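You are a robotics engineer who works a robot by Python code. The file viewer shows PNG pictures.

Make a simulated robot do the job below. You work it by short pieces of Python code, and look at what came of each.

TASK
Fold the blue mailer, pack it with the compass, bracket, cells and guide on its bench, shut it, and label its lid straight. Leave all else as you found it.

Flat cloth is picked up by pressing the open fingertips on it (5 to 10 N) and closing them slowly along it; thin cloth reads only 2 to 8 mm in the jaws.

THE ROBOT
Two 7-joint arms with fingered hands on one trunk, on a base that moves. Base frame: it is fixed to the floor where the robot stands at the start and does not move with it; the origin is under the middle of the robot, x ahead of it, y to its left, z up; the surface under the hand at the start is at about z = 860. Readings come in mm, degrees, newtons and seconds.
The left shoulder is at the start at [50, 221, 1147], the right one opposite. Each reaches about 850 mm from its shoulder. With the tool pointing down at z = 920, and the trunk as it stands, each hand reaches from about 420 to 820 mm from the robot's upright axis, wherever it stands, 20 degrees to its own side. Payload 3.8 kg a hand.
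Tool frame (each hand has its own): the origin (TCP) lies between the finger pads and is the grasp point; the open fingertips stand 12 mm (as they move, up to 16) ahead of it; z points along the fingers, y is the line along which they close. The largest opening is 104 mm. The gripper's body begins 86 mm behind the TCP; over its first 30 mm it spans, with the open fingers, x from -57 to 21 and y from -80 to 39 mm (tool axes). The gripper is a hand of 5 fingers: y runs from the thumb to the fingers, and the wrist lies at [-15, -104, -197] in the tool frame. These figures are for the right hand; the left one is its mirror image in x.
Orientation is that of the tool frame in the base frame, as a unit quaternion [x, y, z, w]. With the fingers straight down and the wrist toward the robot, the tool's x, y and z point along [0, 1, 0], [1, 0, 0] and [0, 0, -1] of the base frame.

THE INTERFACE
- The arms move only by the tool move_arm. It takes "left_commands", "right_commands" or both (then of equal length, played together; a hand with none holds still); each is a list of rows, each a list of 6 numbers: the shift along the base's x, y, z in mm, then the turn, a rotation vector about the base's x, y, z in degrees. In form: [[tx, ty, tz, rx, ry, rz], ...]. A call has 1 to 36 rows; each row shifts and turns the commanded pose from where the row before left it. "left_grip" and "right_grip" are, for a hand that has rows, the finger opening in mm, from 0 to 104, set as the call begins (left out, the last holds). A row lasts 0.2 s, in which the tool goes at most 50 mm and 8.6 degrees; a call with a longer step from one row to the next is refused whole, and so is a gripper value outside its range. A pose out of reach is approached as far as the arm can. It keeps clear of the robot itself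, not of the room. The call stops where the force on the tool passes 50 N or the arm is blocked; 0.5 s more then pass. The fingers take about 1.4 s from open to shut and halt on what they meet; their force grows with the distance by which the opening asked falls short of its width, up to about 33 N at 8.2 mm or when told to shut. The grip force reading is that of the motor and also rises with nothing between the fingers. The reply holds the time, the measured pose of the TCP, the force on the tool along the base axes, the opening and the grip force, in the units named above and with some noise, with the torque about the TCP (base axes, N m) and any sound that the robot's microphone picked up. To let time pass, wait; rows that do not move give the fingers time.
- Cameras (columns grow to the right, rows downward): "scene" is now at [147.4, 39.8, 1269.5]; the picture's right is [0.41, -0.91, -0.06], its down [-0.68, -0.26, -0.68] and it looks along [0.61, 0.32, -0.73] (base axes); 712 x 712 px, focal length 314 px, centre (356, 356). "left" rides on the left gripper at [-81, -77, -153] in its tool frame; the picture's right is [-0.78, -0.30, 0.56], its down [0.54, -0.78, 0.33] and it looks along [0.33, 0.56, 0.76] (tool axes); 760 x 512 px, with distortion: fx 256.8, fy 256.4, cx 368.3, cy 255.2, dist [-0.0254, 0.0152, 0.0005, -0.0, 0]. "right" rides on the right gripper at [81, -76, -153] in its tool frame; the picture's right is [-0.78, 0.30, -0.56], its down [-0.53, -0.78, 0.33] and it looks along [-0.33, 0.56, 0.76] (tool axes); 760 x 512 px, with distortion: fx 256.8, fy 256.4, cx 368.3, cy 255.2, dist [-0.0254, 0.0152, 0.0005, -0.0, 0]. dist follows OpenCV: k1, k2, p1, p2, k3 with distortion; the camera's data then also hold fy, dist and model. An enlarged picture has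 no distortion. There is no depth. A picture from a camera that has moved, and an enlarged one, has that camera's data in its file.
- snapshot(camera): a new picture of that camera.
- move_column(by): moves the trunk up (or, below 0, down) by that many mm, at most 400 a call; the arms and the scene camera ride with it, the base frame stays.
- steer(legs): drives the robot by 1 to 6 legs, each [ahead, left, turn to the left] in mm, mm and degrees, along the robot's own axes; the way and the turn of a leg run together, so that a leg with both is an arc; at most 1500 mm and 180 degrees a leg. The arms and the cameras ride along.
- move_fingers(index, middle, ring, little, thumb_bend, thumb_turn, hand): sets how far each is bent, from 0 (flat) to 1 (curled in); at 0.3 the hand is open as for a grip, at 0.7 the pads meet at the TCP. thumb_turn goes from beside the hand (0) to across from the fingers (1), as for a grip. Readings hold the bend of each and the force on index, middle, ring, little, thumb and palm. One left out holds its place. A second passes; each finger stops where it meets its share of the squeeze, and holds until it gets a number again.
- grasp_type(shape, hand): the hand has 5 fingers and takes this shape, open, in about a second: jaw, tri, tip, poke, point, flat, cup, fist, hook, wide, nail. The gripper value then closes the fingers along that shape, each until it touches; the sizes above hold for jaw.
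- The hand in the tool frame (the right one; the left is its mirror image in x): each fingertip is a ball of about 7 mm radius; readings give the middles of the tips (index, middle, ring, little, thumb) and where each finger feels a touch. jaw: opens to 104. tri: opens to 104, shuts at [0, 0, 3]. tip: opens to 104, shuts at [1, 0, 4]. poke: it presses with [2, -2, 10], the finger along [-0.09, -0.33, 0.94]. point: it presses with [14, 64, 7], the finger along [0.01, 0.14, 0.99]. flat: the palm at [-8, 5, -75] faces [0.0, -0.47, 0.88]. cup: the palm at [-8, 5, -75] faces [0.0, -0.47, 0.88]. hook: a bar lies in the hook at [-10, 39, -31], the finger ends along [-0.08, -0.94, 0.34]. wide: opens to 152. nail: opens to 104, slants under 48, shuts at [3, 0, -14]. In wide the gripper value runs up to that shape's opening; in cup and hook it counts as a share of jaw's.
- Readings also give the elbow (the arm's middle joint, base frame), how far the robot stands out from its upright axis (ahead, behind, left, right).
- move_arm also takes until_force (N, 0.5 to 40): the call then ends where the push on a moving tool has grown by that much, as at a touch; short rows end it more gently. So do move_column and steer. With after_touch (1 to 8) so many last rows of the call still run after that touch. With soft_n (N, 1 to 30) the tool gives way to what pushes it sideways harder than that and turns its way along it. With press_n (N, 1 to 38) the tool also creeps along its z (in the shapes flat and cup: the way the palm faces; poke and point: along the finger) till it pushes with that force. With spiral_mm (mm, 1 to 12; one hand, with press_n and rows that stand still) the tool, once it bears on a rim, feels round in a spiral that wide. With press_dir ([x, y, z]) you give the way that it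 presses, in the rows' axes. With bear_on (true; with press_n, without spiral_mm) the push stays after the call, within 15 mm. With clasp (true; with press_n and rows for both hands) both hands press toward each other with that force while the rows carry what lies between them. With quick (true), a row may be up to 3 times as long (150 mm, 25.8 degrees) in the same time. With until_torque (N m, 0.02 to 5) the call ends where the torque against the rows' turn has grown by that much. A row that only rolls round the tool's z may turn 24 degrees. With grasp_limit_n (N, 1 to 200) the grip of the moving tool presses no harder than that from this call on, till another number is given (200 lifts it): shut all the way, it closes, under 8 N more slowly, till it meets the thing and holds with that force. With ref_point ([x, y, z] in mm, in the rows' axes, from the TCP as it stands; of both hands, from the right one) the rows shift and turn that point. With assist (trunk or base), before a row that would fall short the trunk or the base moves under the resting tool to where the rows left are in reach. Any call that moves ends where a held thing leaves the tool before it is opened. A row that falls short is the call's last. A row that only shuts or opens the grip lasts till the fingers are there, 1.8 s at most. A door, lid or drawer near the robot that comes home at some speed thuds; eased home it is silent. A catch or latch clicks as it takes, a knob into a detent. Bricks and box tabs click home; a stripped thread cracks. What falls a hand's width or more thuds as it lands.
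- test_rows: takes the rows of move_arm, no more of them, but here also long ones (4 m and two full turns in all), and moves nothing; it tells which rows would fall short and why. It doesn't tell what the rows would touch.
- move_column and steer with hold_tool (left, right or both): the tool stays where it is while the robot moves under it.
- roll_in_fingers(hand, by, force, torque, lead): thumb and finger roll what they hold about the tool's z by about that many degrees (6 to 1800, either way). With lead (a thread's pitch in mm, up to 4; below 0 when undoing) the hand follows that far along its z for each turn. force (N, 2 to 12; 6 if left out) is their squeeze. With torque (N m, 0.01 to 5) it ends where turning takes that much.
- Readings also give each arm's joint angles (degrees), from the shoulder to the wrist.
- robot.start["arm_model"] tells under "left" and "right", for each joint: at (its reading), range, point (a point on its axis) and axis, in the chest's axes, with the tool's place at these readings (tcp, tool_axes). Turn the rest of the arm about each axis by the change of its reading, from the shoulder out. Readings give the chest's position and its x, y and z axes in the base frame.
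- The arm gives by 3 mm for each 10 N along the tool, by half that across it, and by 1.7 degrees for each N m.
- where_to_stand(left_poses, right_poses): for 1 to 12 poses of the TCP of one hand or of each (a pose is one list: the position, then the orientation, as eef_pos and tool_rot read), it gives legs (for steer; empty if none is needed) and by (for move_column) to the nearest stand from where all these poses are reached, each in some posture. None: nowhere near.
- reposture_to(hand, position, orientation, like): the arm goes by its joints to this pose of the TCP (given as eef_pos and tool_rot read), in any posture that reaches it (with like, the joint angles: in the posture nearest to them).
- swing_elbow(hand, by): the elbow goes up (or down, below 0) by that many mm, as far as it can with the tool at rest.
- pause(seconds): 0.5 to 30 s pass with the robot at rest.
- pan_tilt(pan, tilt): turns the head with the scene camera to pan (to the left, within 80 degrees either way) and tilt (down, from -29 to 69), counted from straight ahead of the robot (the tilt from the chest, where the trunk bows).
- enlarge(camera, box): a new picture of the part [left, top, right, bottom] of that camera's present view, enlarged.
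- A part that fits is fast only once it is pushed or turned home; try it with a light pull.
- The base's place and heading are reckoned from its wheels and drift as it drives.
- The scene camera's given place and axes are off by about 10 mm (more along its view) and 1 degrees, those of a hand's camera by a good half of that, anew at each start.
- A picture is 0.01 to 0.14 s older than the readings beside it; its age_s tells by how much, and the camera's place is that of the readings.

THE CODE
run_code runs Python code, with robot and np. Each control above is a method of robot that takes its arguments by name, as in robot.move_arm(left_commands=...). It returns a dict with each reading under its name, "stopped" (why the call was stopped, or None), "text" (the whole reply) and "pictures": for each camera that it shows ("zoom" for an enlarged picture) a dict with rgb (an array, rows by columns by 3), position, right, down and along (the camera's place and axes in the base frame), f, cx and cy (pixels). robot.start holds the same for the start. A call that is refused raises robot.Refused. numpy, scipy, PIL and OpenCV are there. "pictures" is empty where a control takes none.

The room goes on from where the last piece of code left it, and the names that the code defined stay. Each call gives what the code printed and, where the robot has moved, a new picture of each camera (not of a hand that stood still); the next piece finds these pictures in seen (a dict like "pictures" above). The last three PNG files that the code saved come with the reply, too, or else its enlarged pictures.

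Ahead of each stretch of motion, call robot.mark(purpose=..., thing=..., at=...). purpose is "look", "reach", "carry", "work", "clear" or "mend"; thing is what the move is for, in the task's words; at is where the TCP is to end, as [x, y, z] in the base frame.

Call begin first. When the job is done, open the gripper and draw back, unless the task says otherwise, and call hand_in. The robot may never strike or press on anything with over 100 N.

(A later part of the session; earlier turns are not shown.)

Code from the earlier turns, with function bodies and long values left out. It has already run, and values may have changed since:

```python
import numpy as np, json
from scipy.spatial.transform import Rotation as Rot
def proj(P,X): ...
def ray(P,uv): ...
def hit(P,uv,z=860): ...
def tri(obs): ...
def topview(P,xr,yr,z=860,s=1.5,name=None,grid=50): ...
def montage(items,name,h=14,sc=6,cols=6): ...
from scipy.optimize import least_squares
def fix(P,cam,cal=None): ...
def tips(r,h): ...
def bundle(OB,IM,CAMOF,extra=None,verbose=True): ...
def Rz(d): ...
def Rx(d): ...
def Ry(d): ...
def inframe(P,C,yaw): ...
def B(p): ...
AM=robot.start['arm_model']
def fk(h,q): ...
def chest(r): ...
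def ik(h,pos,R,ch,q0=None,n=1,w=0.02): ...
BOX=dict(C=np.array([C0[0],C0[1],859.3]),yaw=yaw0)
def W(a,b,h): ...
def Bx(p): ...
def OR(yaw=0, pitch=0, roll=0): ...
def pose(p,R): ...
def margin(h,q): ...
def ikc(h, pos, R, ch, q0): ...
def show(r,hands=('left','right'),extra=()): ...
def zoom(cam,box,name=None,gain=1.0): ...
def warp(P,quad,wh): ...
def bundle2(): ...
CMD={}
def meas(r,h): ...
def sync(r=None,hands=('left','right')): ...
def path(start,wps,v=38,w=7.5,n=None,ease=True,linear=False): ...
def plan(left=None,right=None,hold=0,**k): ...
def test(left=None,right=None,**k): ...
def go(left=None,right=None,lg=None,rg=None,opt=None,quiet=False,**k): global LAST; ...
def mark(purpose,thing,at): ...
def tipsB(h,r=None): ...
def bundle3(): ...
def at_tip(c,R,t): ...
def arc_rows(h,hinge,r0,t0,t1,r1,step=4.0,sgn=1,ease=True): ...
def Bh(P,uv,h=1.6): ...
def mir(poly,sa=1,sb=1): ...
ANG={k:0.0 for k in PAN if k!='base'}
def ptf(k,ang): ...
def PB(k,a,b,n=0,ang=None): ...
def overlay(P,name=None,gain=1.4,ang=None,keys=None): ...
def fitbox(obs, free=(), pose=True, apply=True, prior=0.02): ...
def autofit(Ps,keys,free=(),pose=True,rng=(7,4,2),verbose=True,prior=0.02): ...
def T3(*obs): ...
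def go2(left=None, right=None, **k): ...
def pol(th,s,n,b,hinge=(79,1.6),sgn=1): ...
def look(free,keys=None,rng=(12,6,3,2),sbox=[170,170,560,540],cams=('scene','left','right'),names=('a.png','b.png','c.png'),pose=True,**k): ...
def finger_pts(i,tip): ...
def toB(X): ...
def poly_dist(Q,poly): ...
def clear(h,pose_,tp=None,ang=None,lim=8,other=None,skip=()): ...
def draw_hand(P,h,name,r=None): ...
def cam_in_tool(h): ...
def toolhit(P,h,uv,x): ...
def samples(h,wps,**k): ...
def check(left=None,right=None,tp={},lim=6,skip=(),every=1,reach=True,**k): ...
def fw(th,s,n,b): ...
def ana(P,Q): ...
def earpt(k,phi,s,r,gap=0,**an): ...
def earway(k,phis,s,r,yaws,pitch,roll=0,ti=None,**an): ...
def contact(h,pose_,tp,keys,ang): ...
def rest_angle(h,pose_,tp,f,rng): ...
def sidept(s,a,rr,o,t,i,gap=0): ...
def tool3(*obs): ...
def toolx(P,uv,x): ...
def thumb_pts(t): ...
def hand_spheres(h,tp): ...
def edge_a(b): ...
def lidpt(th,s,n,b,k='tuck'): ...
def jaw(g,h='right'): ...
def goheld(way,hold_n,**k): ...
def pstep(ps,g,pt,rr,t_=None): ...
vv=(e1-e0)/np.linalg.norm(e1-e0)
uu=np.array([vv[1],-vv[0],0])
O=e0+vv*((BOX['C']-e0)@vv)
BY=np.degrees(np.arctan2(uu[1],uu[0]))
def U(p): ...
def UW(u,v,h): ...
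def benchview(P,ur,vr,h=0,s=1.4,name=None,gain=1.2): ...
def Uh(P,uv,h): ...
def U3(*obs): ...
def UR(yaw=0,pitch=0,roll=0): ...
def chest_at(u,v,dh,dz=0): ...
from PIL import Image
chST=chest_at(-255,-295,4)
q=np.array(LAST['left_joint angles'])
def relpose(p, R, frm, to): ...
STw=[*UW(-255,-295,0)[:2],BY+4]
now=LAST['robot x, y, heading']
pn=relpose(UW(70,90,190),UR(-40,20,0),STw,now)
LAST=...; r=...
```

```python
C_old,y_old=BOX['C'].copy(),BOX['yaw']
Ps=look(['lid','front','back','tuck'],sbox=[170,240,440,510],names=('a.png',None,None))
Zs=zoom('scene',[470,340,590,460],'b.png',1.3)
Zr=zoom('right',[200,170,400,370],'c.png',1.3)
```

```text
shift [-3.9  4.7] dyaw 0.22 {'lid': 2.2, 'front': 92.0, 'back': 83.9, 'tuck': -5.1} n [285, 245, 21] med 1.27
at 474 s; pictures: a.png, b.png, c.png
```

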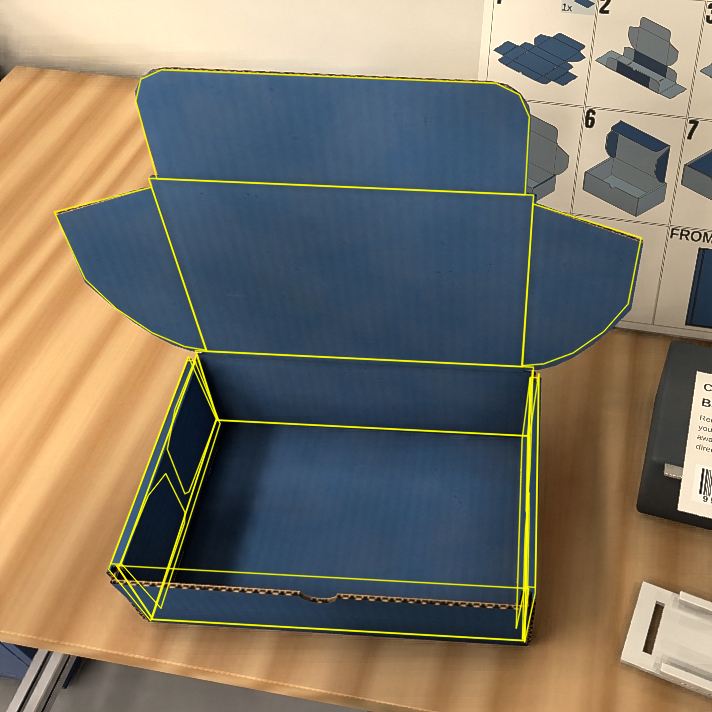

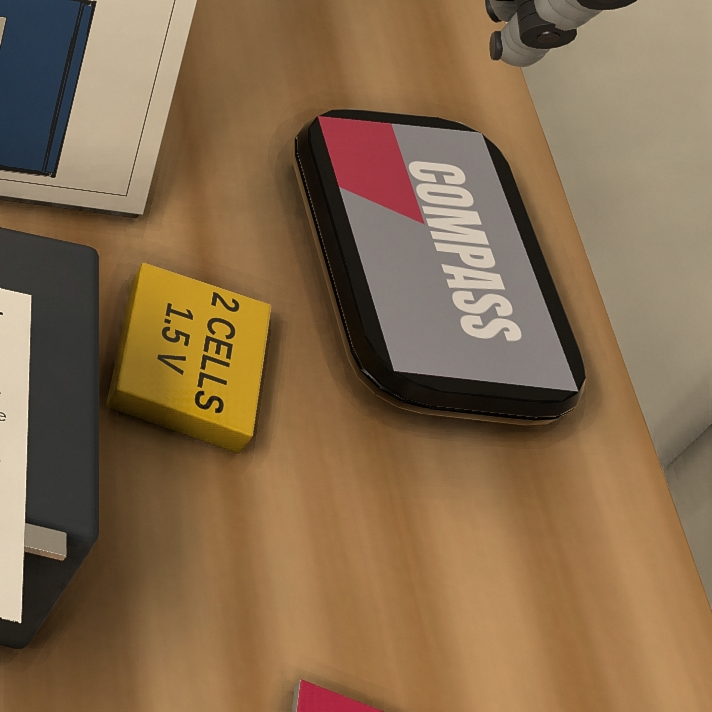

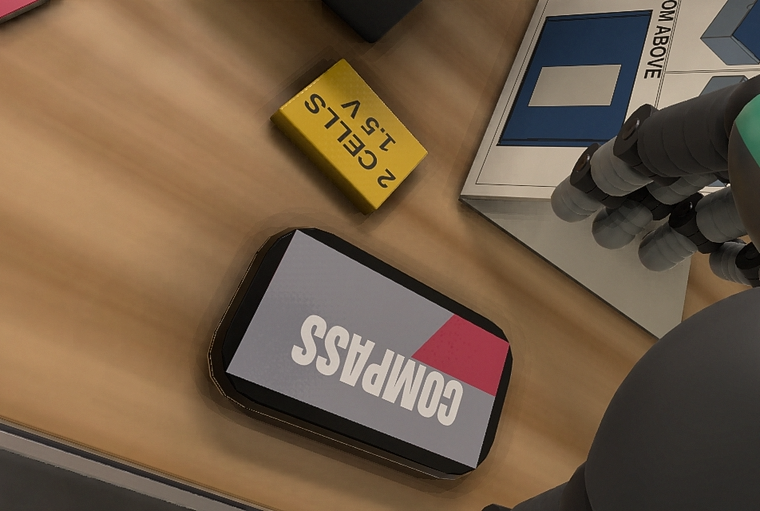

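```python
ANG['front']=84.6
comp=[((319,116),(509,343)),((482,133),(476,467)),((577,391),(226,373)),((393,371),(297,229))]
cel=[((142,263),(427,153)),((271,304),(375,209)),((252,435),(279,109)),((110,389),(343,58))]
def quad(obs,Pa,Pb):
    X=[]
    for a,b in obs:
        x,e=U3((Pa,a),(Pb,b)); X.append(x); print(x,e)
    X=np.array(X); d=(X[0]-X[3])+(X[1]-X[2]); w=(X[0]-X[1])+(X[3]-X[2])
    print('centre',X.mean(0),'len',np.linalg.norm(d)/2,'wid',np.linalg.norm(w)/2,'yaw',np.degrees(np.arctan2(d[1],d[0])),np.degrees(np.arctan2(-w[0],w[1])))
    return X
Xc=quad(comp,Zs,Zr); Xe=quad(cel,Zs,Zr)
# sheet stand corner on the bench
print('stand corner',U3((Zs,(143,216)),(Zr,(460,198))))
for nm,P_,k in (('s',Zs,0),('r',Zr,1)):
    print(nm,[Uh(P_,o[k],25)[:2].tolist() for o in comp])
im1=benchview(Zs,(220,400),(-700,-480),h=25,s=3); im2=benchview(Zr,(220,400),(-700,-480),h=25,s=3)
Image.fromarray(np.hstack([im1,im2])).save('a.png')
```

```text
[ 370.  -581.3   23. ] [1.3 1.3]
[ 372.  -640.6   23.6] [1. 1.]
[ 257.7 -645.7   22.5] [1. 1.]
[ 255.  -585.5   22.7] [0.9 0.9]
centre [ 313.68 -613.28   22.95] len 114.74639427886177 wid 59.79652999965806 yaw 2.3225419238359564 2.2523132904291048
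[ 295.2 -510.9   12.4] [1.1 1.1]
[ 283.6 -553.7   13.4] [1.3 1.3]
[ 226.6 -538.4   13.6] [1.1 1.1]
[ 238.4 -494.    11.3] [1.3 1.3]
centre [ 260.95 -524.25   12.68] len 59.13562800884084 wid 45.17269639948452 yaw -15.798995853761097 -15.021350548150128
stand corner (array([ 324.4, -517. ,    5.1]), array([0.8, 0.8]))
s [[369.8, -580.3], [371.9, -639.7], [256.8, -643.6], [254.2, -584.0]]
r [[367.2, -582.9], [369.9, -641.2], [256.3, -646.7], [253.7, -587.0]]
at 474 s; pictures: a.png
```

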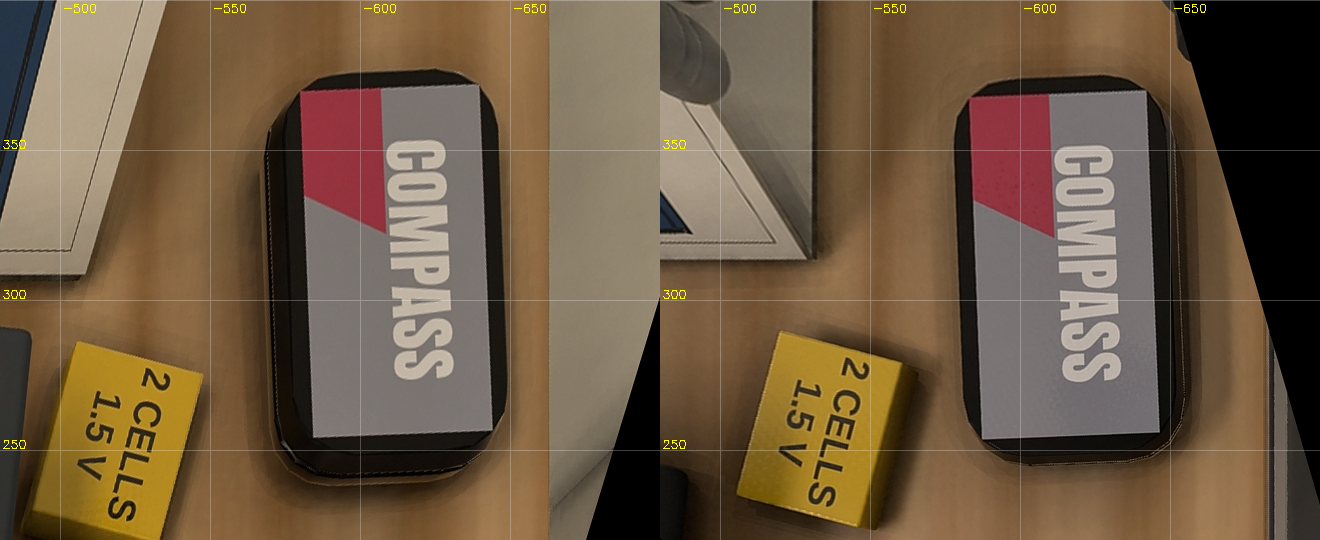

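```python
Rc=UR(92.3,0,-12); pc=UW(307,-613.8,19)
way=[(pc+[0,0,45],Rc),(pc,Rc)]
test(right=way)
p1=(W(1,40,20.5),OR(90,0,-12))
carry=[(pc+[0,0,45],Rc),(UW(235,-590,125),UR(92,0,-12)),(UW(120,-430,135),UR(94,0,-12)),(W(-3,-60,132),OR(90,0,-12)),(W(-1,35,112),OR(90,0,-12)),(W(1,40,60),OR(90,0,-12)),p1]
sv=CMD['right']; CMD['right']=(pc,Rc)
rows=plan(right=carry)['right_commands']; print(len(rows))
check(right=carry,tp={'right':jaw(71)},reach=False,lim=10)
CMD['right']=sv
test(right=way+carry,v=60)
print(clear('right',p1,jaw(88),lim=15))
q=np.array(LAST['right_joint angles'])
for p,R in way+carry:
    e,q,m=ikc('right',p,R,chest(LAST),q); print(U(p),e,q,m)
```

```text
every row is in reach
right fingertips at the last pose, as now bent (base frame): [[586.0, -363.0, 876.0], [602.0, -366.0, 879.0], [617.0, -368.0, 886.0], [629.0, -369.0, 905.0], [575.0, -464.0, 878.0]]
22
20 right [ 1. 40. 38.] ['iL:mid1 9']
21 right [ 1. 40. 20.] ['base:idxT 4', 'base:thT 5', 'base:midT 7', 'iL:mid1 8', 'table:idxT 6']
every row is in reach
right fingertips at the last pose, as now bent (base frame): [[487.0, 177.0, 877.0], [503.0, 176.0, 881.0], [518.0, 174.0, 888.0], [530.0, 174.0, 907.0], [484.0, 76.0, 879.0]]
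['base:idxT 6', 'base:thT 7', 'base:midT 8', 'eFL:mid1 15', 'eBL:mid1 11', 'oL:mid1 13', 'iL:mid1 5', 'iL:ring2 10', 'iL:idx1 12', 'table:idxT 7']
[ 307.  -613.8   64. ] 0.0 [ 62.  57. -72.  61. -61.  67.  77.] 48
[ 307.  -613.8   19. ] 0.0 [ 58.  53. -70.  54. -61.  65.  72.] 50
[ 307.  -613.8   64. ] 0.0 [ 62.  57. -72.  61. -61.  67.  77.] 48
[ 235. -590.  125.] 0.0 [ 57.  75. -65.  91. -63.  62.  92.] 53
[ 120. -430.  135.] 0.0 [ 48.  77. -62. 127. -86.  50. 127.] 17
[ 115.5 -202.8  132. ] 0.0 [  40.   25.  -55.  115. -124.   74.  151.] 21
[ 106.4 -108.2  112. ] 0.0 [  44.   10.  -63.  101. -132.   71.  155.] 17
[ 107.8 -103.    60. ] 0.0 [  40.    9.  -65.   95. -135.   65.  151.] 21
[ 107.8 -103.    20.5] 0.0 [  37.    9.  -66.   91. -137.   60.  148.] 24
at 474 s; pictures: scene
```

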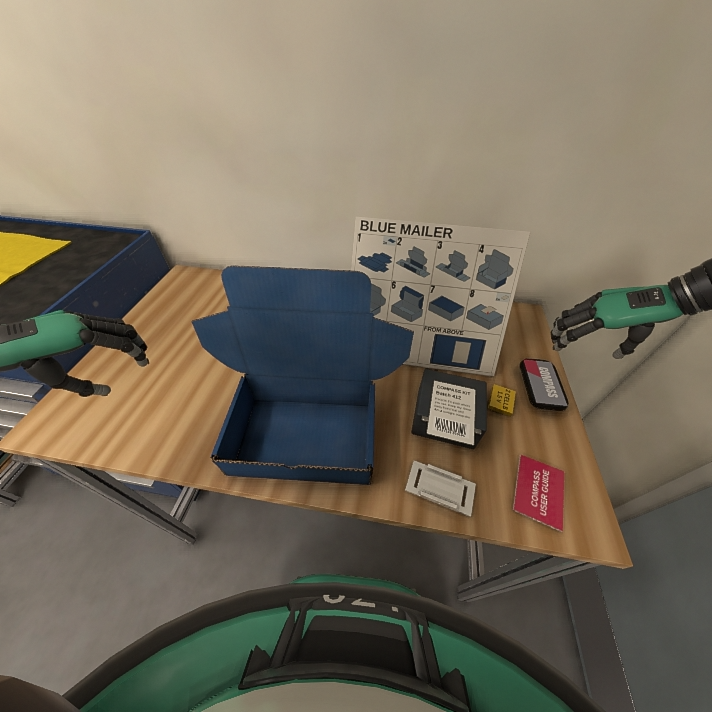

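```python
for b in (33,36,40):
    print('compass',b,clear('right',(W(1,b,20.5),OR(90,0,-12)),jaw(84),lim=15,skip=('base','table')))
for b in (-35,-42,-50):
  for pit in (0,-10,10):
    print('bracket',b,pit,clear('right',(W(1,b,14),OR(90,pit,0)),jaw(64),lim=15,skip=('base','table')))
Zb=zoom('scene',[395,440,585,545],'a.png',1.2)
Zb2=zoom('right',[0,0,300,215],'b.png',1.3)
```

```text
compass 33 ['iL:mid1 13', 'table:idxT 7']
compass 36 ['iL:mid1 10', 'table:idxT 7']
compass 40 ['eBL:mid1 12', 'oL:mid1 14', 'iL:mid1 6', 'iL:ring1 11', 'table:idxT 7']
bracket -35 0 ['table:midT -1']
bracket -35 -10 ['table:midT -7']
bracket -35 10 ['table:thT -7']
bracket -42 0 ['table:midT -1']
bracket -42 -10 ['table:midT -7']
bracket -42 10 ['table:thT -7']
bracket -50 0 ['iR:thD 12', 'table:midT -1']
bracket -50 -10 ['table:midT -7']
bracket -50 10 ['eFR:thB 13', 'eBR:thB 14', 'tR:thB 11', 'iR:thB 8', 'table:thT -7']
at 474 s; pictures: a.png, b.png
```

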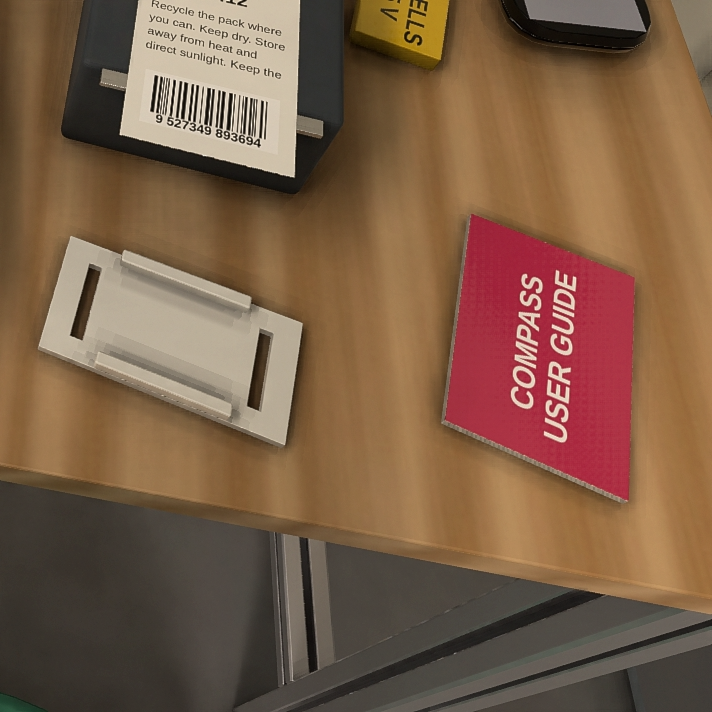

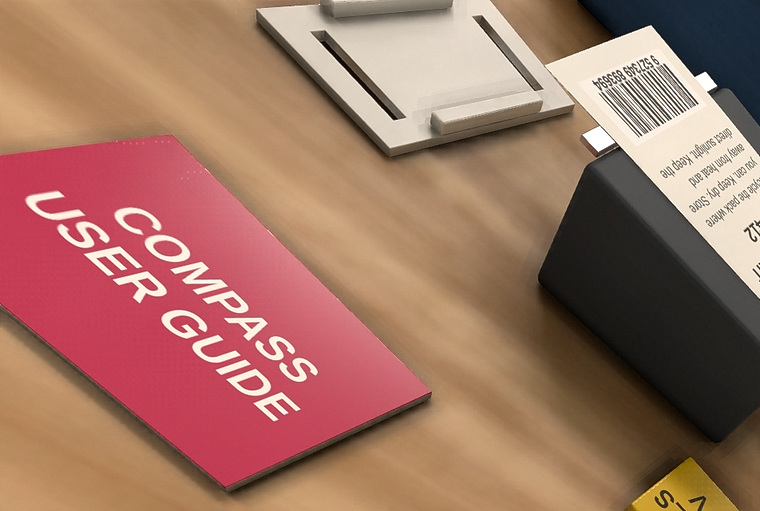

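```python
mark('reach','compass',pc)
r=go(right=way,rg=90,opt=dict(grasp_limit_n=15))
print(U(r['right_eef_pos']),[U(p).tolist() for p in tips(r,'right')])
Z=zoom('scene',[470,300,650,480],'a.png',1.3)
```

```text
t 476.2 stopped None 
left box [-10.9 244.7 190.1] ypr [-46.3  20.1  -0.3] F [ 0.5 -0.7 -0.5] gap 50.1 ff [0.1, 0.0, 0.0, 0.1, 0.1, 0.0] q [51, 115, -76, 120, 164, -32, -91]
right box [ 137.6 -489.9   16.4] ypr [ 85.5   0.1 -11.7] F [ 0.7 -0.  -0.2] gap 88.6 ff [0.0, 0.0, 0.1, 0.0, 0.1, 0.0] q [56, 52, -68, 54, -62, 66, 72]
  | right joints allow a turn about the tool's z of: [50.0, -80.0]
[ 305.2 -613.3   16.4] [[299.0, -561.6, 11.2], [314.5, -560.9, 14.2], [330.8, -560.4, 23.0], [341.0, -560.1, 41.1], [308.8, -665.7, 13.0]]
at 476 s; pictures: scene, right, a.png
```

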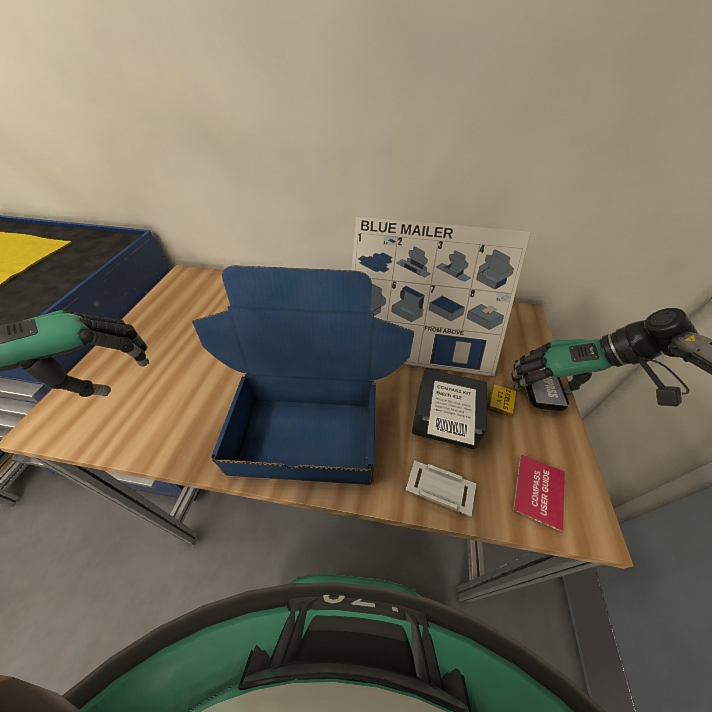

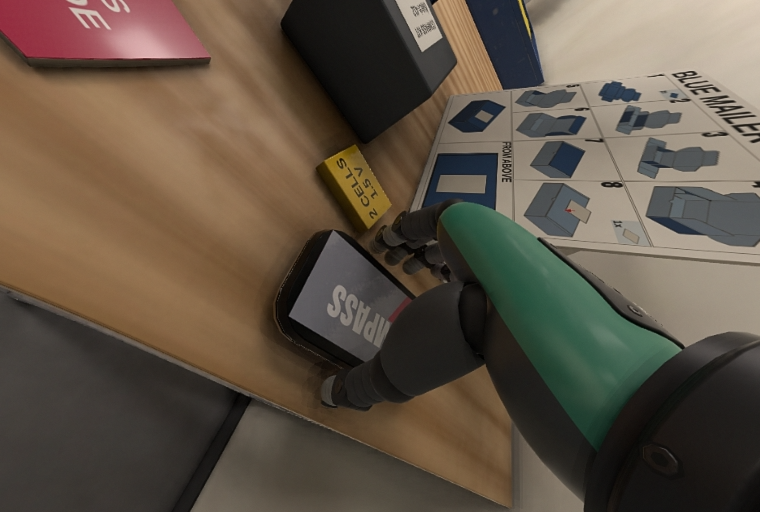

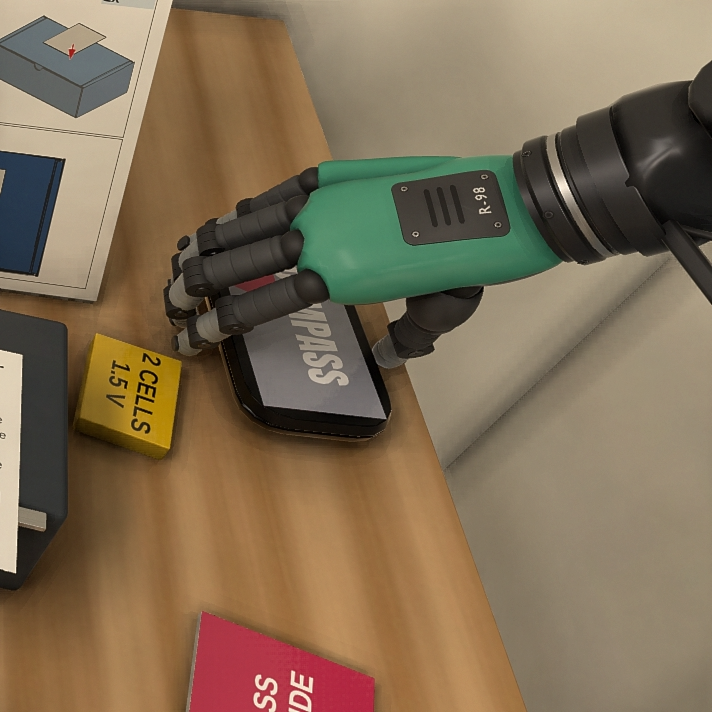

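```python
r=robot.move_arm(right_commands=[[0]*6],right_grip=60,grasp_limit_n=15); LAST=r; show(r,('right',))
print(r['right_fingertips'],r['right_grasp_force'])
```

```text
t 477.3 stopped None 
right box [ 137.8 -490.    16.6] ypr [ 85.5   0.1 -11.7] F [-0.1 -1.2  0.7] gap 69.4 ff [7.3, 3.4, 1.6, 0.0, 13.0, 0.1] q [56, 52, -68, 54, -62, 66, 72]
  | right joints allow a turn about the tool's z of: [50.0, -80.0]
[[5.6, 42.2, 4.5], [-11.1, 42.0, 3.7], [-28.7, 41.4, 0.1], [-43.0, 38.7, -11.7], [0.1, -42.4, 2.4]] 15.0
at 477 s; pictures: scene, right
```

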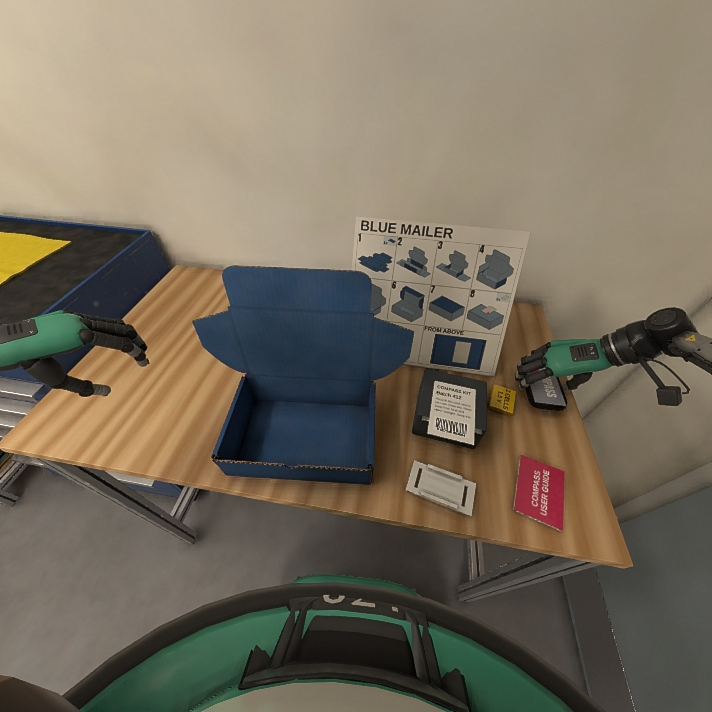

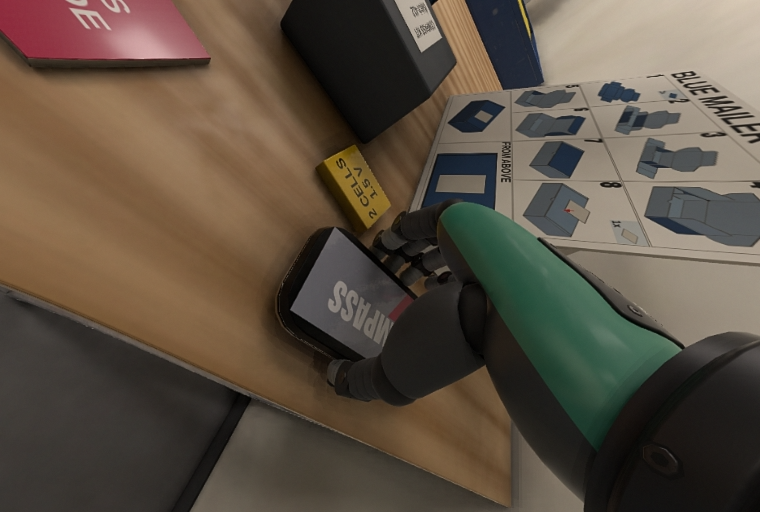

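```python
p1=(W(-1,36,18.5),OR(90,0,-12))
carry=[(pc+[0,0,45],Rc),(UW(235,-590,125),UR(92,0,-12)),(UW(115,-430,138),UR(94,0,-12)),(W(-5,-60,134),OR(90,0,-12)),(W(-2,34,115),OR(90,0,-12))]
mark('carry','compass',p1[0])
r=go(right=carry)
print(r['right_fingertips'])
Zs=zoom('scene',[190,280,470,520],'a.png',1.4)
```

```text
t 481.8 stopped None 
left box [-10.9 244.7 190. ] ypr [-46.3  20.1  -0.3] F [-0.2 -0.4  0.4] gap 50.1 ff [0.0, 0.0, 0.0, 0.0, 0.0, 0.0] q [51, 115, -76, 120, 164, -32, -91]
right box [ -4.9  33.5 118.8] ypr [ 90.   -0.1 -11.8] F [-0.7 -0.1 -2. ] gap 68.5 ff [8.5, 4.1, 0.9, 0.0, 13.3, 0.0] q [63, 16, -81, 102, -121, 58, 168]
  | right joints allow a turn about the tool's z of: [20.0, -120.0]
[[5.6, 42.2, 4.5], [-11.1, 42.0, 3.7], [-26.8, 36.8, -0.3], [-42.5, 36.5, -12.4], [-0.2, -42.5, 2.9]]
at 482 s; pictures: scene, right, a.png
```

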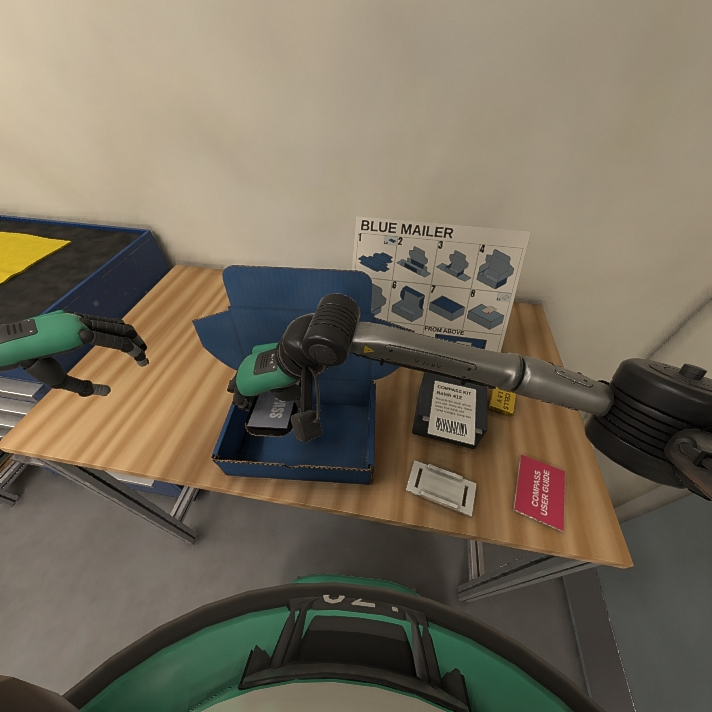

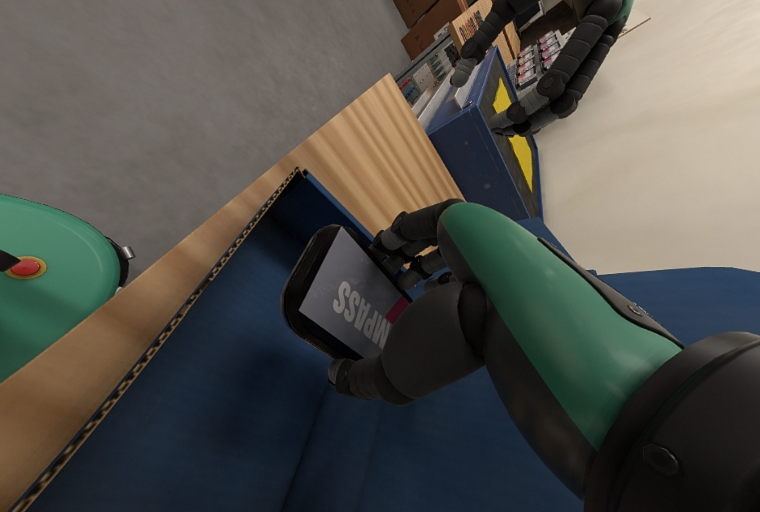

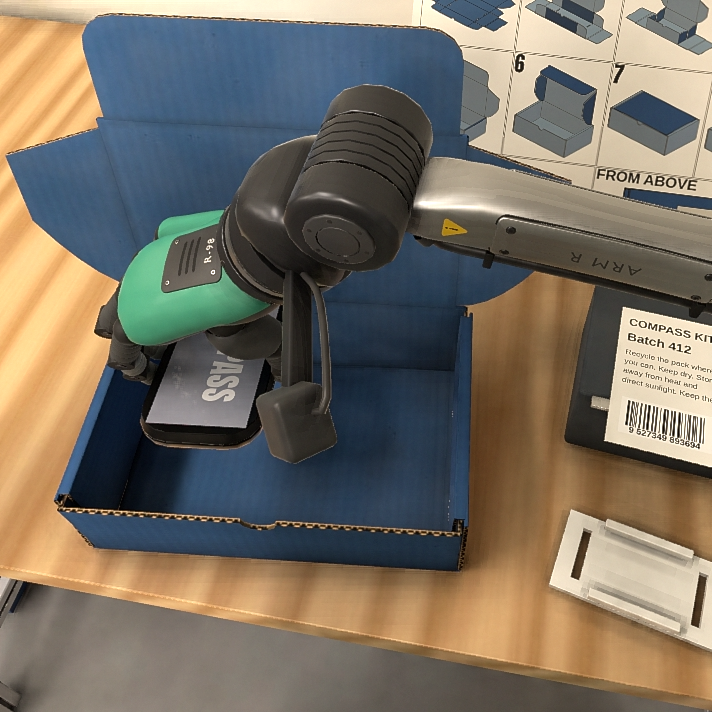

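```python
Zr=zoom('right',[250,180,450,380],'b.png',1.8)
Zl=zoom('left',[330,0,660,330],'c.png',1.4)
Zs=zoom('scene',[220,360,340,480],'a.png',1.6)
```

```text
at 482 s; pictures: b.png, c.png, a.png
```

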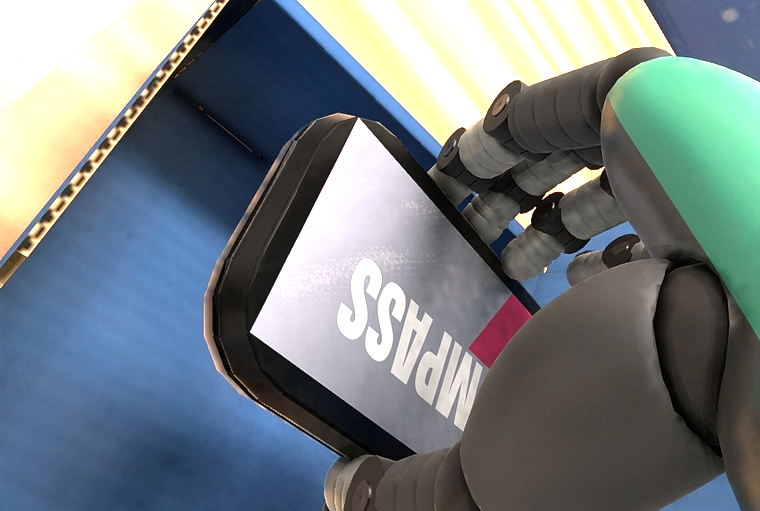

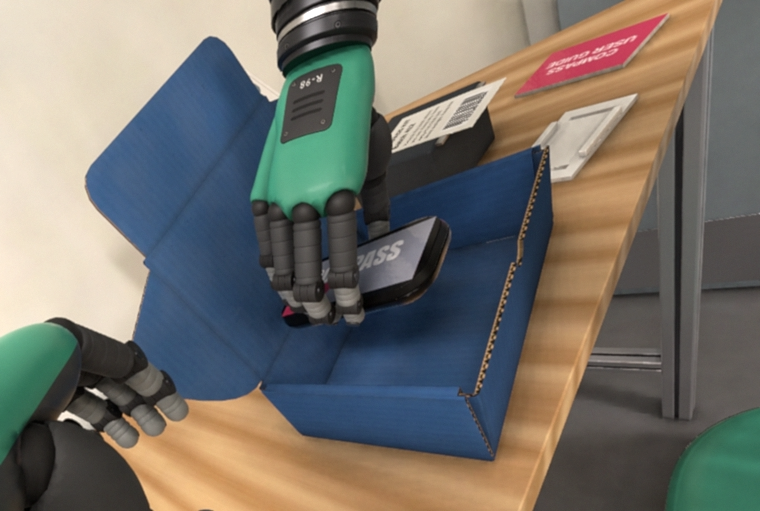

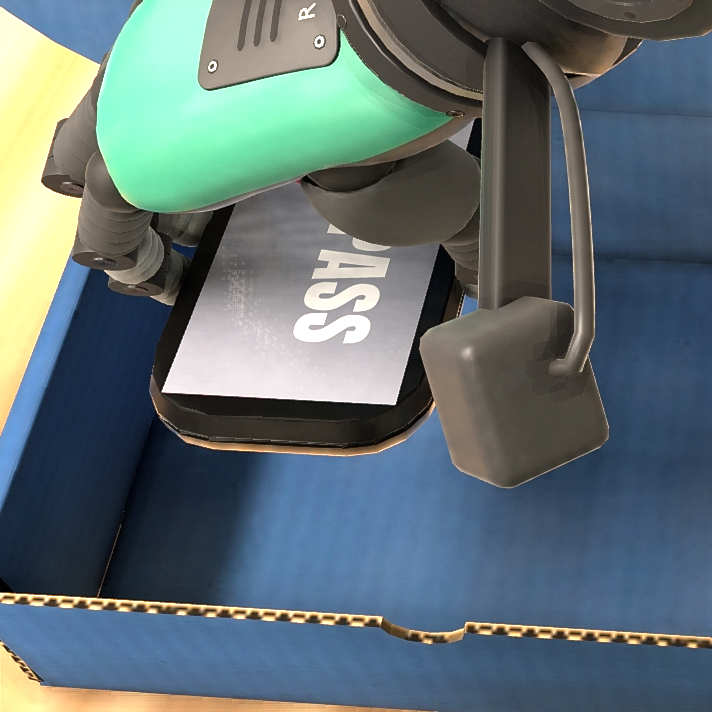

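```python
def fitrigid(obs,p0):
    # obs: (P,uv,local xyz); p0: a,b,h,yaw,pitch,roll in box frame
    def X(p,l): return W(*(p[:3]+Rot.from_euler('ZYX',p[3:],degrees=True).apply(l)))
    def f(p):
        res=[]
        for P,uv,l in obs:
            F=fix(P,P['cam']); x=X(p,l); res+=list((proj(F,x)-uv)*np.linalg.norm(x-F['position'])/F['f'])
        return np.array(res)
    s=least_squares(f,np.array(p0,float),loss='soft_l1'); print(np.round(s.x,1),np.round(np.linalg.norm(s.fun.reshape(-1,2),axis=1),1)); return s.x
NL=(-57.4,29.9,0);NR=(-57.4,-29.9,0);RD=(22,29.9,0);RD2=(9.5,2.5,0)
p=fitrigid([(Zs,(162,392),NL),(Zs,(397,404),NR),(Zr,(359,117),NL),(Zr,(250,332),NR),(Zr,(512,293),RD),(Zr,(470,349),RD2),(Zl,(282,316),(57.4,29.9,0)),(Zl,(436,217),NR)],[3,33,125,0,5,0])
```

```text
[  6.6  35.  120.5  -0.4   7.   -1.6] [0.7 0.5 1.3 2.  1.  1.2 4.8 4.6]
at 482 s; pictures: none, as the robot has not moved
```

```python
R1=OR(90,0,-18.5)
w1=[(W(-4,35,70),R1),(W(-4,35,33),R1)]
test(right=w1+[(W(-4,35,18),R1)])
print(clear('right',(W(-4,35,22),R1),jaw(84),lim=12))
```

```text
every row is in reach
right fingertips at the last pose, as now bent (base frame): [[481.0, 164.0, 874.0], [497.0, 163.0, 880.0], [511.0, 157.0, 889.0], [522.0, 156.0, 905.0], [480.0, 80.0, 877.0]]
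['base:idxT 6', 'base:thT 8', 'base:midT 11', 'iL:mid1 11', 'table:idxT 8']
at 482 s; pictures: scene
```

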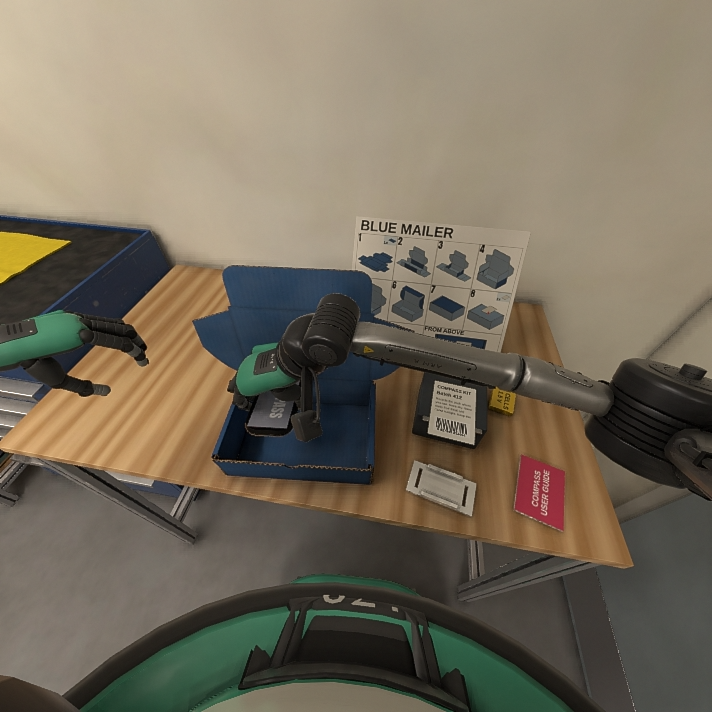

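```python
r=go(right=w1,quiet=True); show(r,('right',))
if not r['stopped']:
    r=go(right=[(W(-4,35,14),R1)],v=4,ease=False,opt=dict(until_force=2.5),quiet=True); show(r,('right',))
Zs=zoom('scene',[190,280,470,520],'a.png',1.4)
```

```text
t 482.9 stopped None 
right box [-5.3 32.7 33.8] ypr [ 90.    0.2 -18.3] F [ 0.3 -0.4 -1.7] gap 68.5 ff [8.7, 4.2, 0.8, 0.2, 13.3, 0.0] q [47, 15, -78, 99, -139, 53, 161]
  | right joints allow a turn about the tool's z of: [20.0, -110.0]
t 484.6 stopped stopped in row 5 (right hand): the force on the tool changed by as much as was asked; the commanded pose now lies on the row's line, as far along as the tool got 
right box [-5.5 35.7 21.1] ypr [ 90.    0.3 -18.5] F [-0.   0.1 -1. ] gap 67.9 ff [8.6, 4.2, 1.9, 0.0, 13.6, 0.0] q [45, 15, -79, 97, -140, 52, 160]
  | right joints allow a turn about the tool's z of: [20.0, -110.0]
  | stopped in row 5 (right hand): the force on the tool changed by as much as was asked; the commanded pose now lies on the row's line, as far along as the tool got
at 485 s; pictures: scene, right, a.png
```

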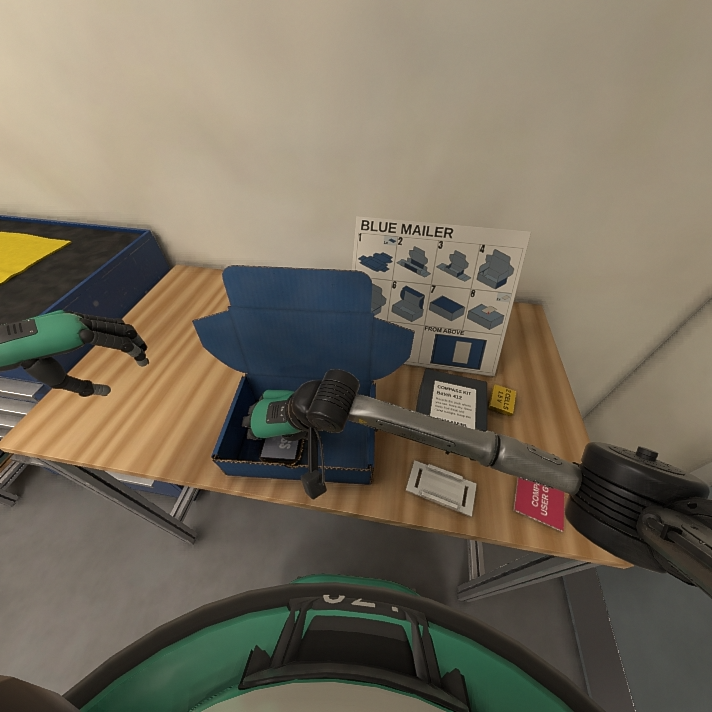

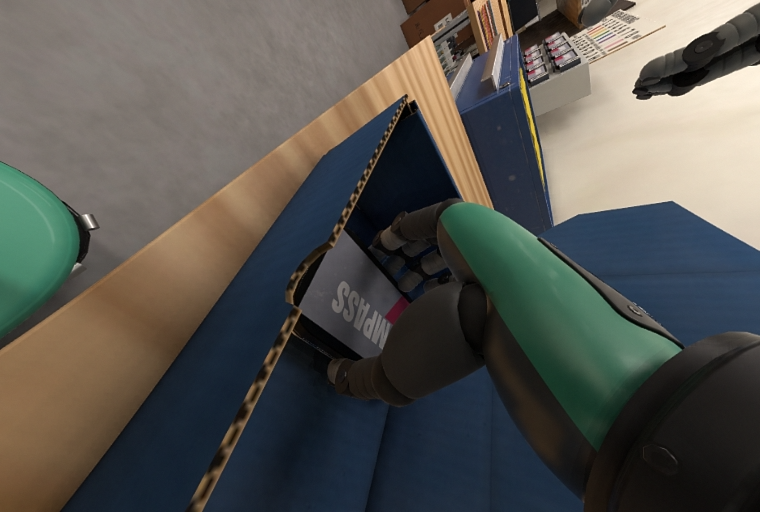

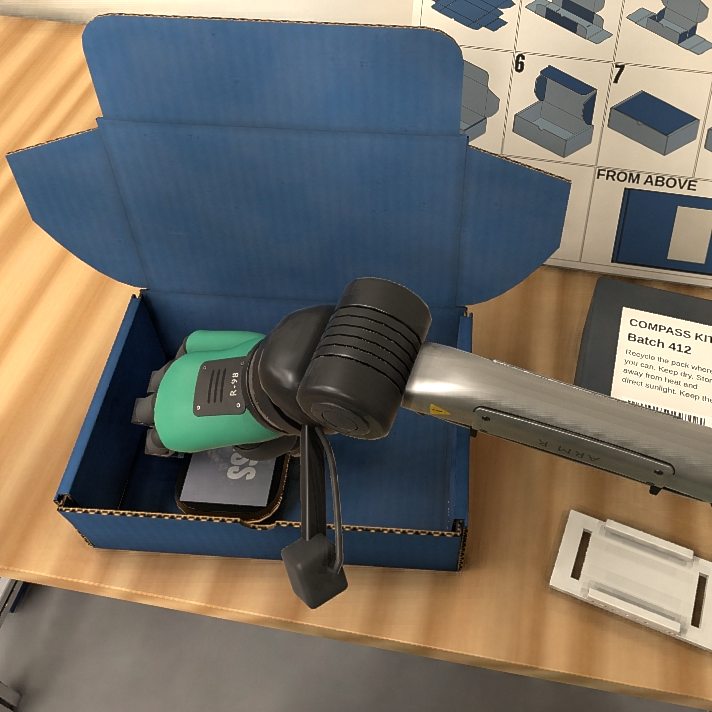

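```python
for nm,a,b in [('b NR',(285,444),(256,9)),('b FR',(303,323),(391,149)),('b FL',(71,236),(574,104)),('rail far R',(251,297),(440,119)),('rail far L',(123,251),(543,97)),('g FL',(471,213),(431,392)),('g FR',(635,279),(226,489)),('g NL',(444,421),(171,134))]:
    print(nm,U3((Zb,a),(Zb2,b)))
Q=np.array([Uh(Zb,uv,3) for uv in [(71,236),(303,323),(285,444),(39,347)]]); print(Q,Q.mean(0))
d=(Q[0]-Q[3])+(Q[1]-Q[2]); w=(Q[0]-Q[1])+(Q[3]-Q[2]); print(np.linalg.norm(d)/2,np.linalg.norm(w)/2,np.degrees(np.arctan2(d[1],d[0])),np.degrees(np.arctan2(-w[0],w[1])))
G=np.array([Uh(Zb,uv,4) for uv in [(471,213),(635,279),(628,499),(444,421)]]); print(G,G.mean(0))
d=(G[0]-G[3])+(G[1]-G[2]); w=(G[0]-G[1])+(G[3]-G[2]); print(np.linalg.norm(d)/2,np.linalg.norm(w)/2,np.degrees(np.arctan2(d[1],d[0])),np.degrees(np.arctan2(-w[0],w[1])))
Zb3=zoom('scene',[400,450,485,525],'a.png',1.2)
Zb4=zoom('left',[550,50,630,130],'b.png',1.2)
```

```text
b NR (array([  21.2, -445. ,    7.1]), array([1., 1.]))
b FR (array([  75.4, -456.8,    6.8]), array([0.7, 0.7]))
b FL (array([  98.1, -350. ,    6.6]), array([1., 1.]))
rail far R (array([  79.4, -432. ,   14.7]), array([1.3, 1.3]))
rail far L (array([  91.8, -373.3,   14.4]), array([0.7, 0.7]))
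g FL (array([ 143.7, -542.9,    6.7]), array([1.1, 1.1]))
g FR (array([ 124.1, -613.9,    6.2]), array([0.4, 0.4]))
g NL (array([  42.8, -514.4,    6.5]), array([0.9, 0.9]))
[[ 100.8 -350.     3. ]
 [  77.6 -457.7    3. ]
 [  23.3 -445.7    3. ]
 [  45.8 -338.     3. ]] [  61.88 -397.85    3.  ]
55.95196600656674 110.09728652423726 -12.38441620835725 -11.97844645907184
[[ 146.2 -543.6    4. ]
 [ 125.5 -614.9    4. ]
 [  25.8 -586.7    4. ]
 [  44.4 -514.9    4. ]] [  85.47 -565.02    4.  ]
104.68985146612827 74.19922506333877 -15.768731654833774 -15.356706858151478
at 485 s; pictures: a.png, b.png
```

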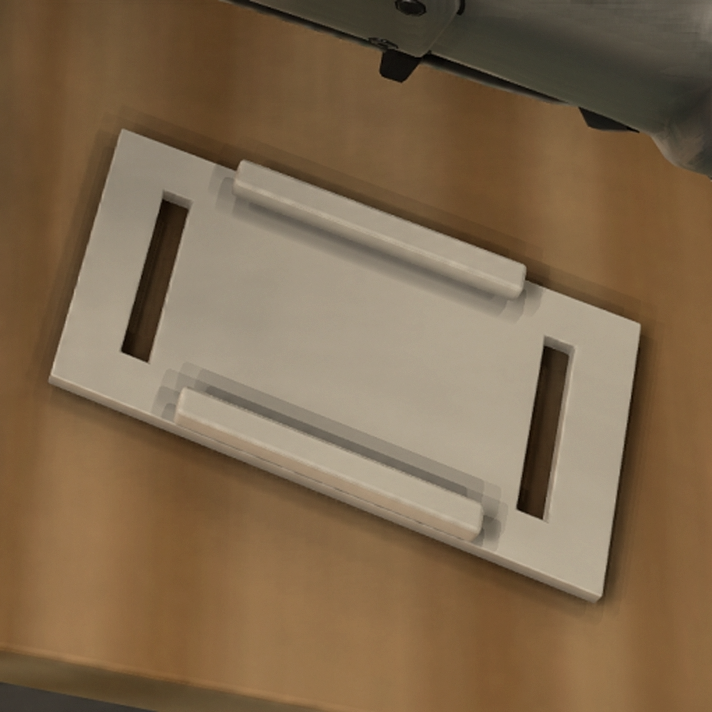

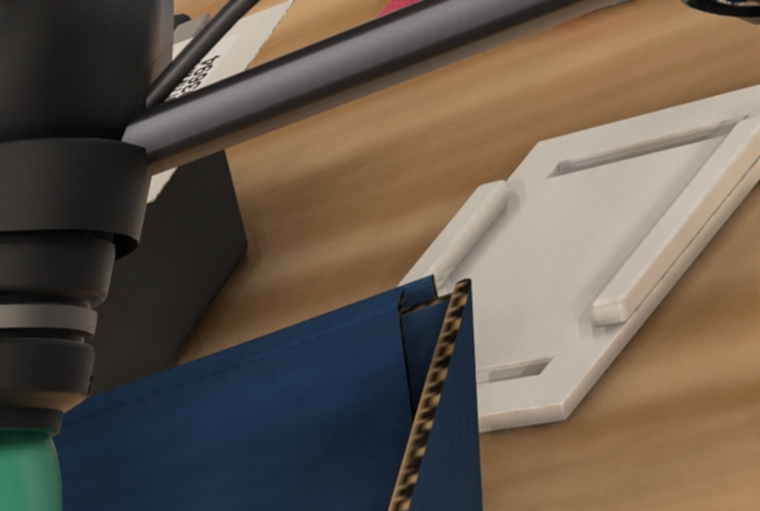

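```python
print('label FL',U3((Zb,(120,134)),(Zb2,(651,24))),'FR',U3((Zb,(295,175)),(Zb2,(544,65))))
Rb=UR(-12.2,0,0)
cb=UW(61,-397.7,0); pb=cb+Rb@np.array([4,0,0])+[0,0,13.3]
def Uarr(X): return np.stack([(X-O)@uu,(X-O)@vv,X[...,2]-860],-1)
tp64=np.array([[5.5,39,3.5],[-11,39,3.8],[-28,39.5,0],[-42.5,40,-13],[0,-40,3.2]])
nm,Q_,rad=hand_spheres('right',tp64); X=Uarr(pb+Q_@Rb.T)
for n_,x,q_ in zip(nm,X,rad):
    if n_[:3] in('idx','mid','pal'): print(n_,np.round(x),q_,'front',round(x[0]+q_))
ch=chest(LAST)
qa=ikc('right',W(-5,33,125),OR(90,0,-15),ch,np.array(LAST['right_joint angles'])); print(qa)
for s in ik('right',pb-uu*25+[0,0,90],Rb,ch,n=8): print(s)
```

```text
label FL (array([ 117.2, -360.1,   76.9]), array([0.7, 0.7])) FR (array([ 110.1, -436. ,   77.1]), array([1.2, 1.2]))
idx0 [  91. -393.   74.] 9.5 front 100
idx0 [  97. -394.   67.] 9.5 front 106
idx0 [ 103. -396.   60.] 9.5 front 113
idx0 [ 109. -397.   53.] 9.5 front 119
idx1 [ 116. -399.   46.] 8.5 front 124
idx1 [ 115. -399.   38.] 8.5 front 123
idx1 [ 113. -399.   30.] 8.5 front 122
idx2 [ 112. -399.   22.] 7.5 front 120
idx2 [ 107. -398.   16.] 7.5 front 114
idxT [ 101. -397.   10.] 7.2 front 108
mid0 [  91. -411.   72.] 9.5 front 100
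mid0 [  98. -413.   65.] 9.5 front 107
mid0 [ 105. -414.   58.] 9.5 front 114
mid0 [ 112. -416.   51.] 9.5 front 122
mid1 [ 119. -417.   44.] 8.5 front 128
mid1 [ 117. -417.   36.] 8.5 front 125
mid1 [ 115. -416.   27.] 8.5 front 123
mid2 [ 113. -416.   19.] 7.5 front 120
mid2 [ 105. -414.   14.] 7.5 front 113
midT [  98. -413.   10.] 7.2 front 105
palm [  90. -394.   89.] 12.0 front 102
palm [  75. -390.   97.] 17.0 front 92
palm [  55. -386.  113.] 18.0 front 73
palm [  36. -382.  129.] 20.0 front 56
palm [  86. -415.   89.] 12.0 front 98
palm [  70. -412.   97.] 17.0 front 87
palm [  51. -408.  113.] 18.0 front 69
palm [  31. -404.  129.] 20.0 front 51
palm [  81. -439.   89.] 12.0 front 93
palm [  65. -435.   97.] 17.0 front 82
palm [  46. -431.  113.] 18.0 front 64
palm [  26. -427.  129.] 20.0 front 46
(0.0, array([  42.,   10.,  -62.,  105., -136.,   73.,  156.]), 16)
(19.7, array([  -0.,   29.,  -45.,  143.,  163.,  109., -118.]), array([  93., -335., 1021.]))
(19.6, array([ 102.,   34., -130.,  143., -139.,   90.,  -45.]), array([ 330., -383., 1315.]))
(150.0, array([ 116.,  -22.,  146.,  143.,  -46.,  -83., -117.]), array([ 367., -145., 1378.]))
(26.9, array([-65., 146.,  42., 143.,  47., -76., 135.]), array([ 319., -382., 1365.]))
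(102.8, array([ -37.,  -16.,    5.,  143., -163.,   67.,  171.]), array([ -48., -114., 1049.]))
(19.7, array([  24.,   43.,  -64.,  143.,    2., -112.,   85.]), array([ 173., -401., 1078.]))
(19.6, array([ 102.,   34., -130.,  143., -139.,   90.,  -45.]), array([ 330., -383., 1315.]))
(19.6, array([ 102.,   34., -130.,  143., -139.,   90.,  -45.]), array([ 330., -383., 1315.]))
at 485 s; pictures: none, as the robot has not moved
```

```python
ch2=(ch[0]+[0,0,90],ch[1])
Re=UR(-15.4,0,0); pe=UW(261,-524.3,12)
Rg=UR(74.4,0,0); pg=UW(85,-565,-10)
poses={'above1':(W(-5.5,35,112),R1),'b_app':(pb-uu*25+[0,0,60],Rb),'b':(pb,Rb),'b_up':(UW(30,-370,115),UR(30,0,0)),'b_over':(W(0,-50,120),OR(90,0,0)),'b_put':(W(0,-50,15),OR(90,0,0)),'c_app':(pe+[0,0,100],Re),'c':(pe,Re),'g':(pg,Rg),'g_put':(W(0,30,20),OR(90,0,0))}
for k,(p,R) in poses.items():
    sol={}
    for e,q_,el in ik('right',p,R,ch2,n=6):
        if e<1:
            e,q2,m=ikc('right',p,R,ch2,q_); sol[tuple(np.round(q2/4))]=(q2.astype(int).tolist(),m)
    print(k,[s for s in sol.values() if s[1]>5])
```

```text
above1 [([43, 14, -76, 97, 39, -53, -22], 37), ([30, 9, -63, 97, -147, 61, 146], 17), ([89, 6, -124, 97, -139, 24, -151], 21)]
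b_app [([-26, 21, -32, 131, 151, 76, -124], 13), ([-20, 29, -38, 131, -26, -80, 64], 13)]
b [([-21, 19, -32, 118, 152, 67, -120], 12), ([-13, 30, -42, 118, -23, -73, 71], 26)]
b_up []
b_over [([44, 23, -67, 95, -112, 62, 145], 27), ([48, 25, -72, 95, 71, -58, -34], 48)]
b_put [([41, 19, -74, 79, -109, 49, 133], 39), ([38, 18, -69, 79, 68, -52, -48], 41)]
c_app [([36, 57, -58, 105, 23, -67, 73], 39)]
c [([18, 41, -41, 90, 8, -58, 64], 54)]
g [([19, 72, -64, 95, -65, 31, 96], 49)]
g_put [([45, 7, -79, 69, -111, 47, 139], 30), ([43, 6, -76, 69, 67, -49, -42], 29)]
at 485 s; pictures: none, as the robot has not moved
```

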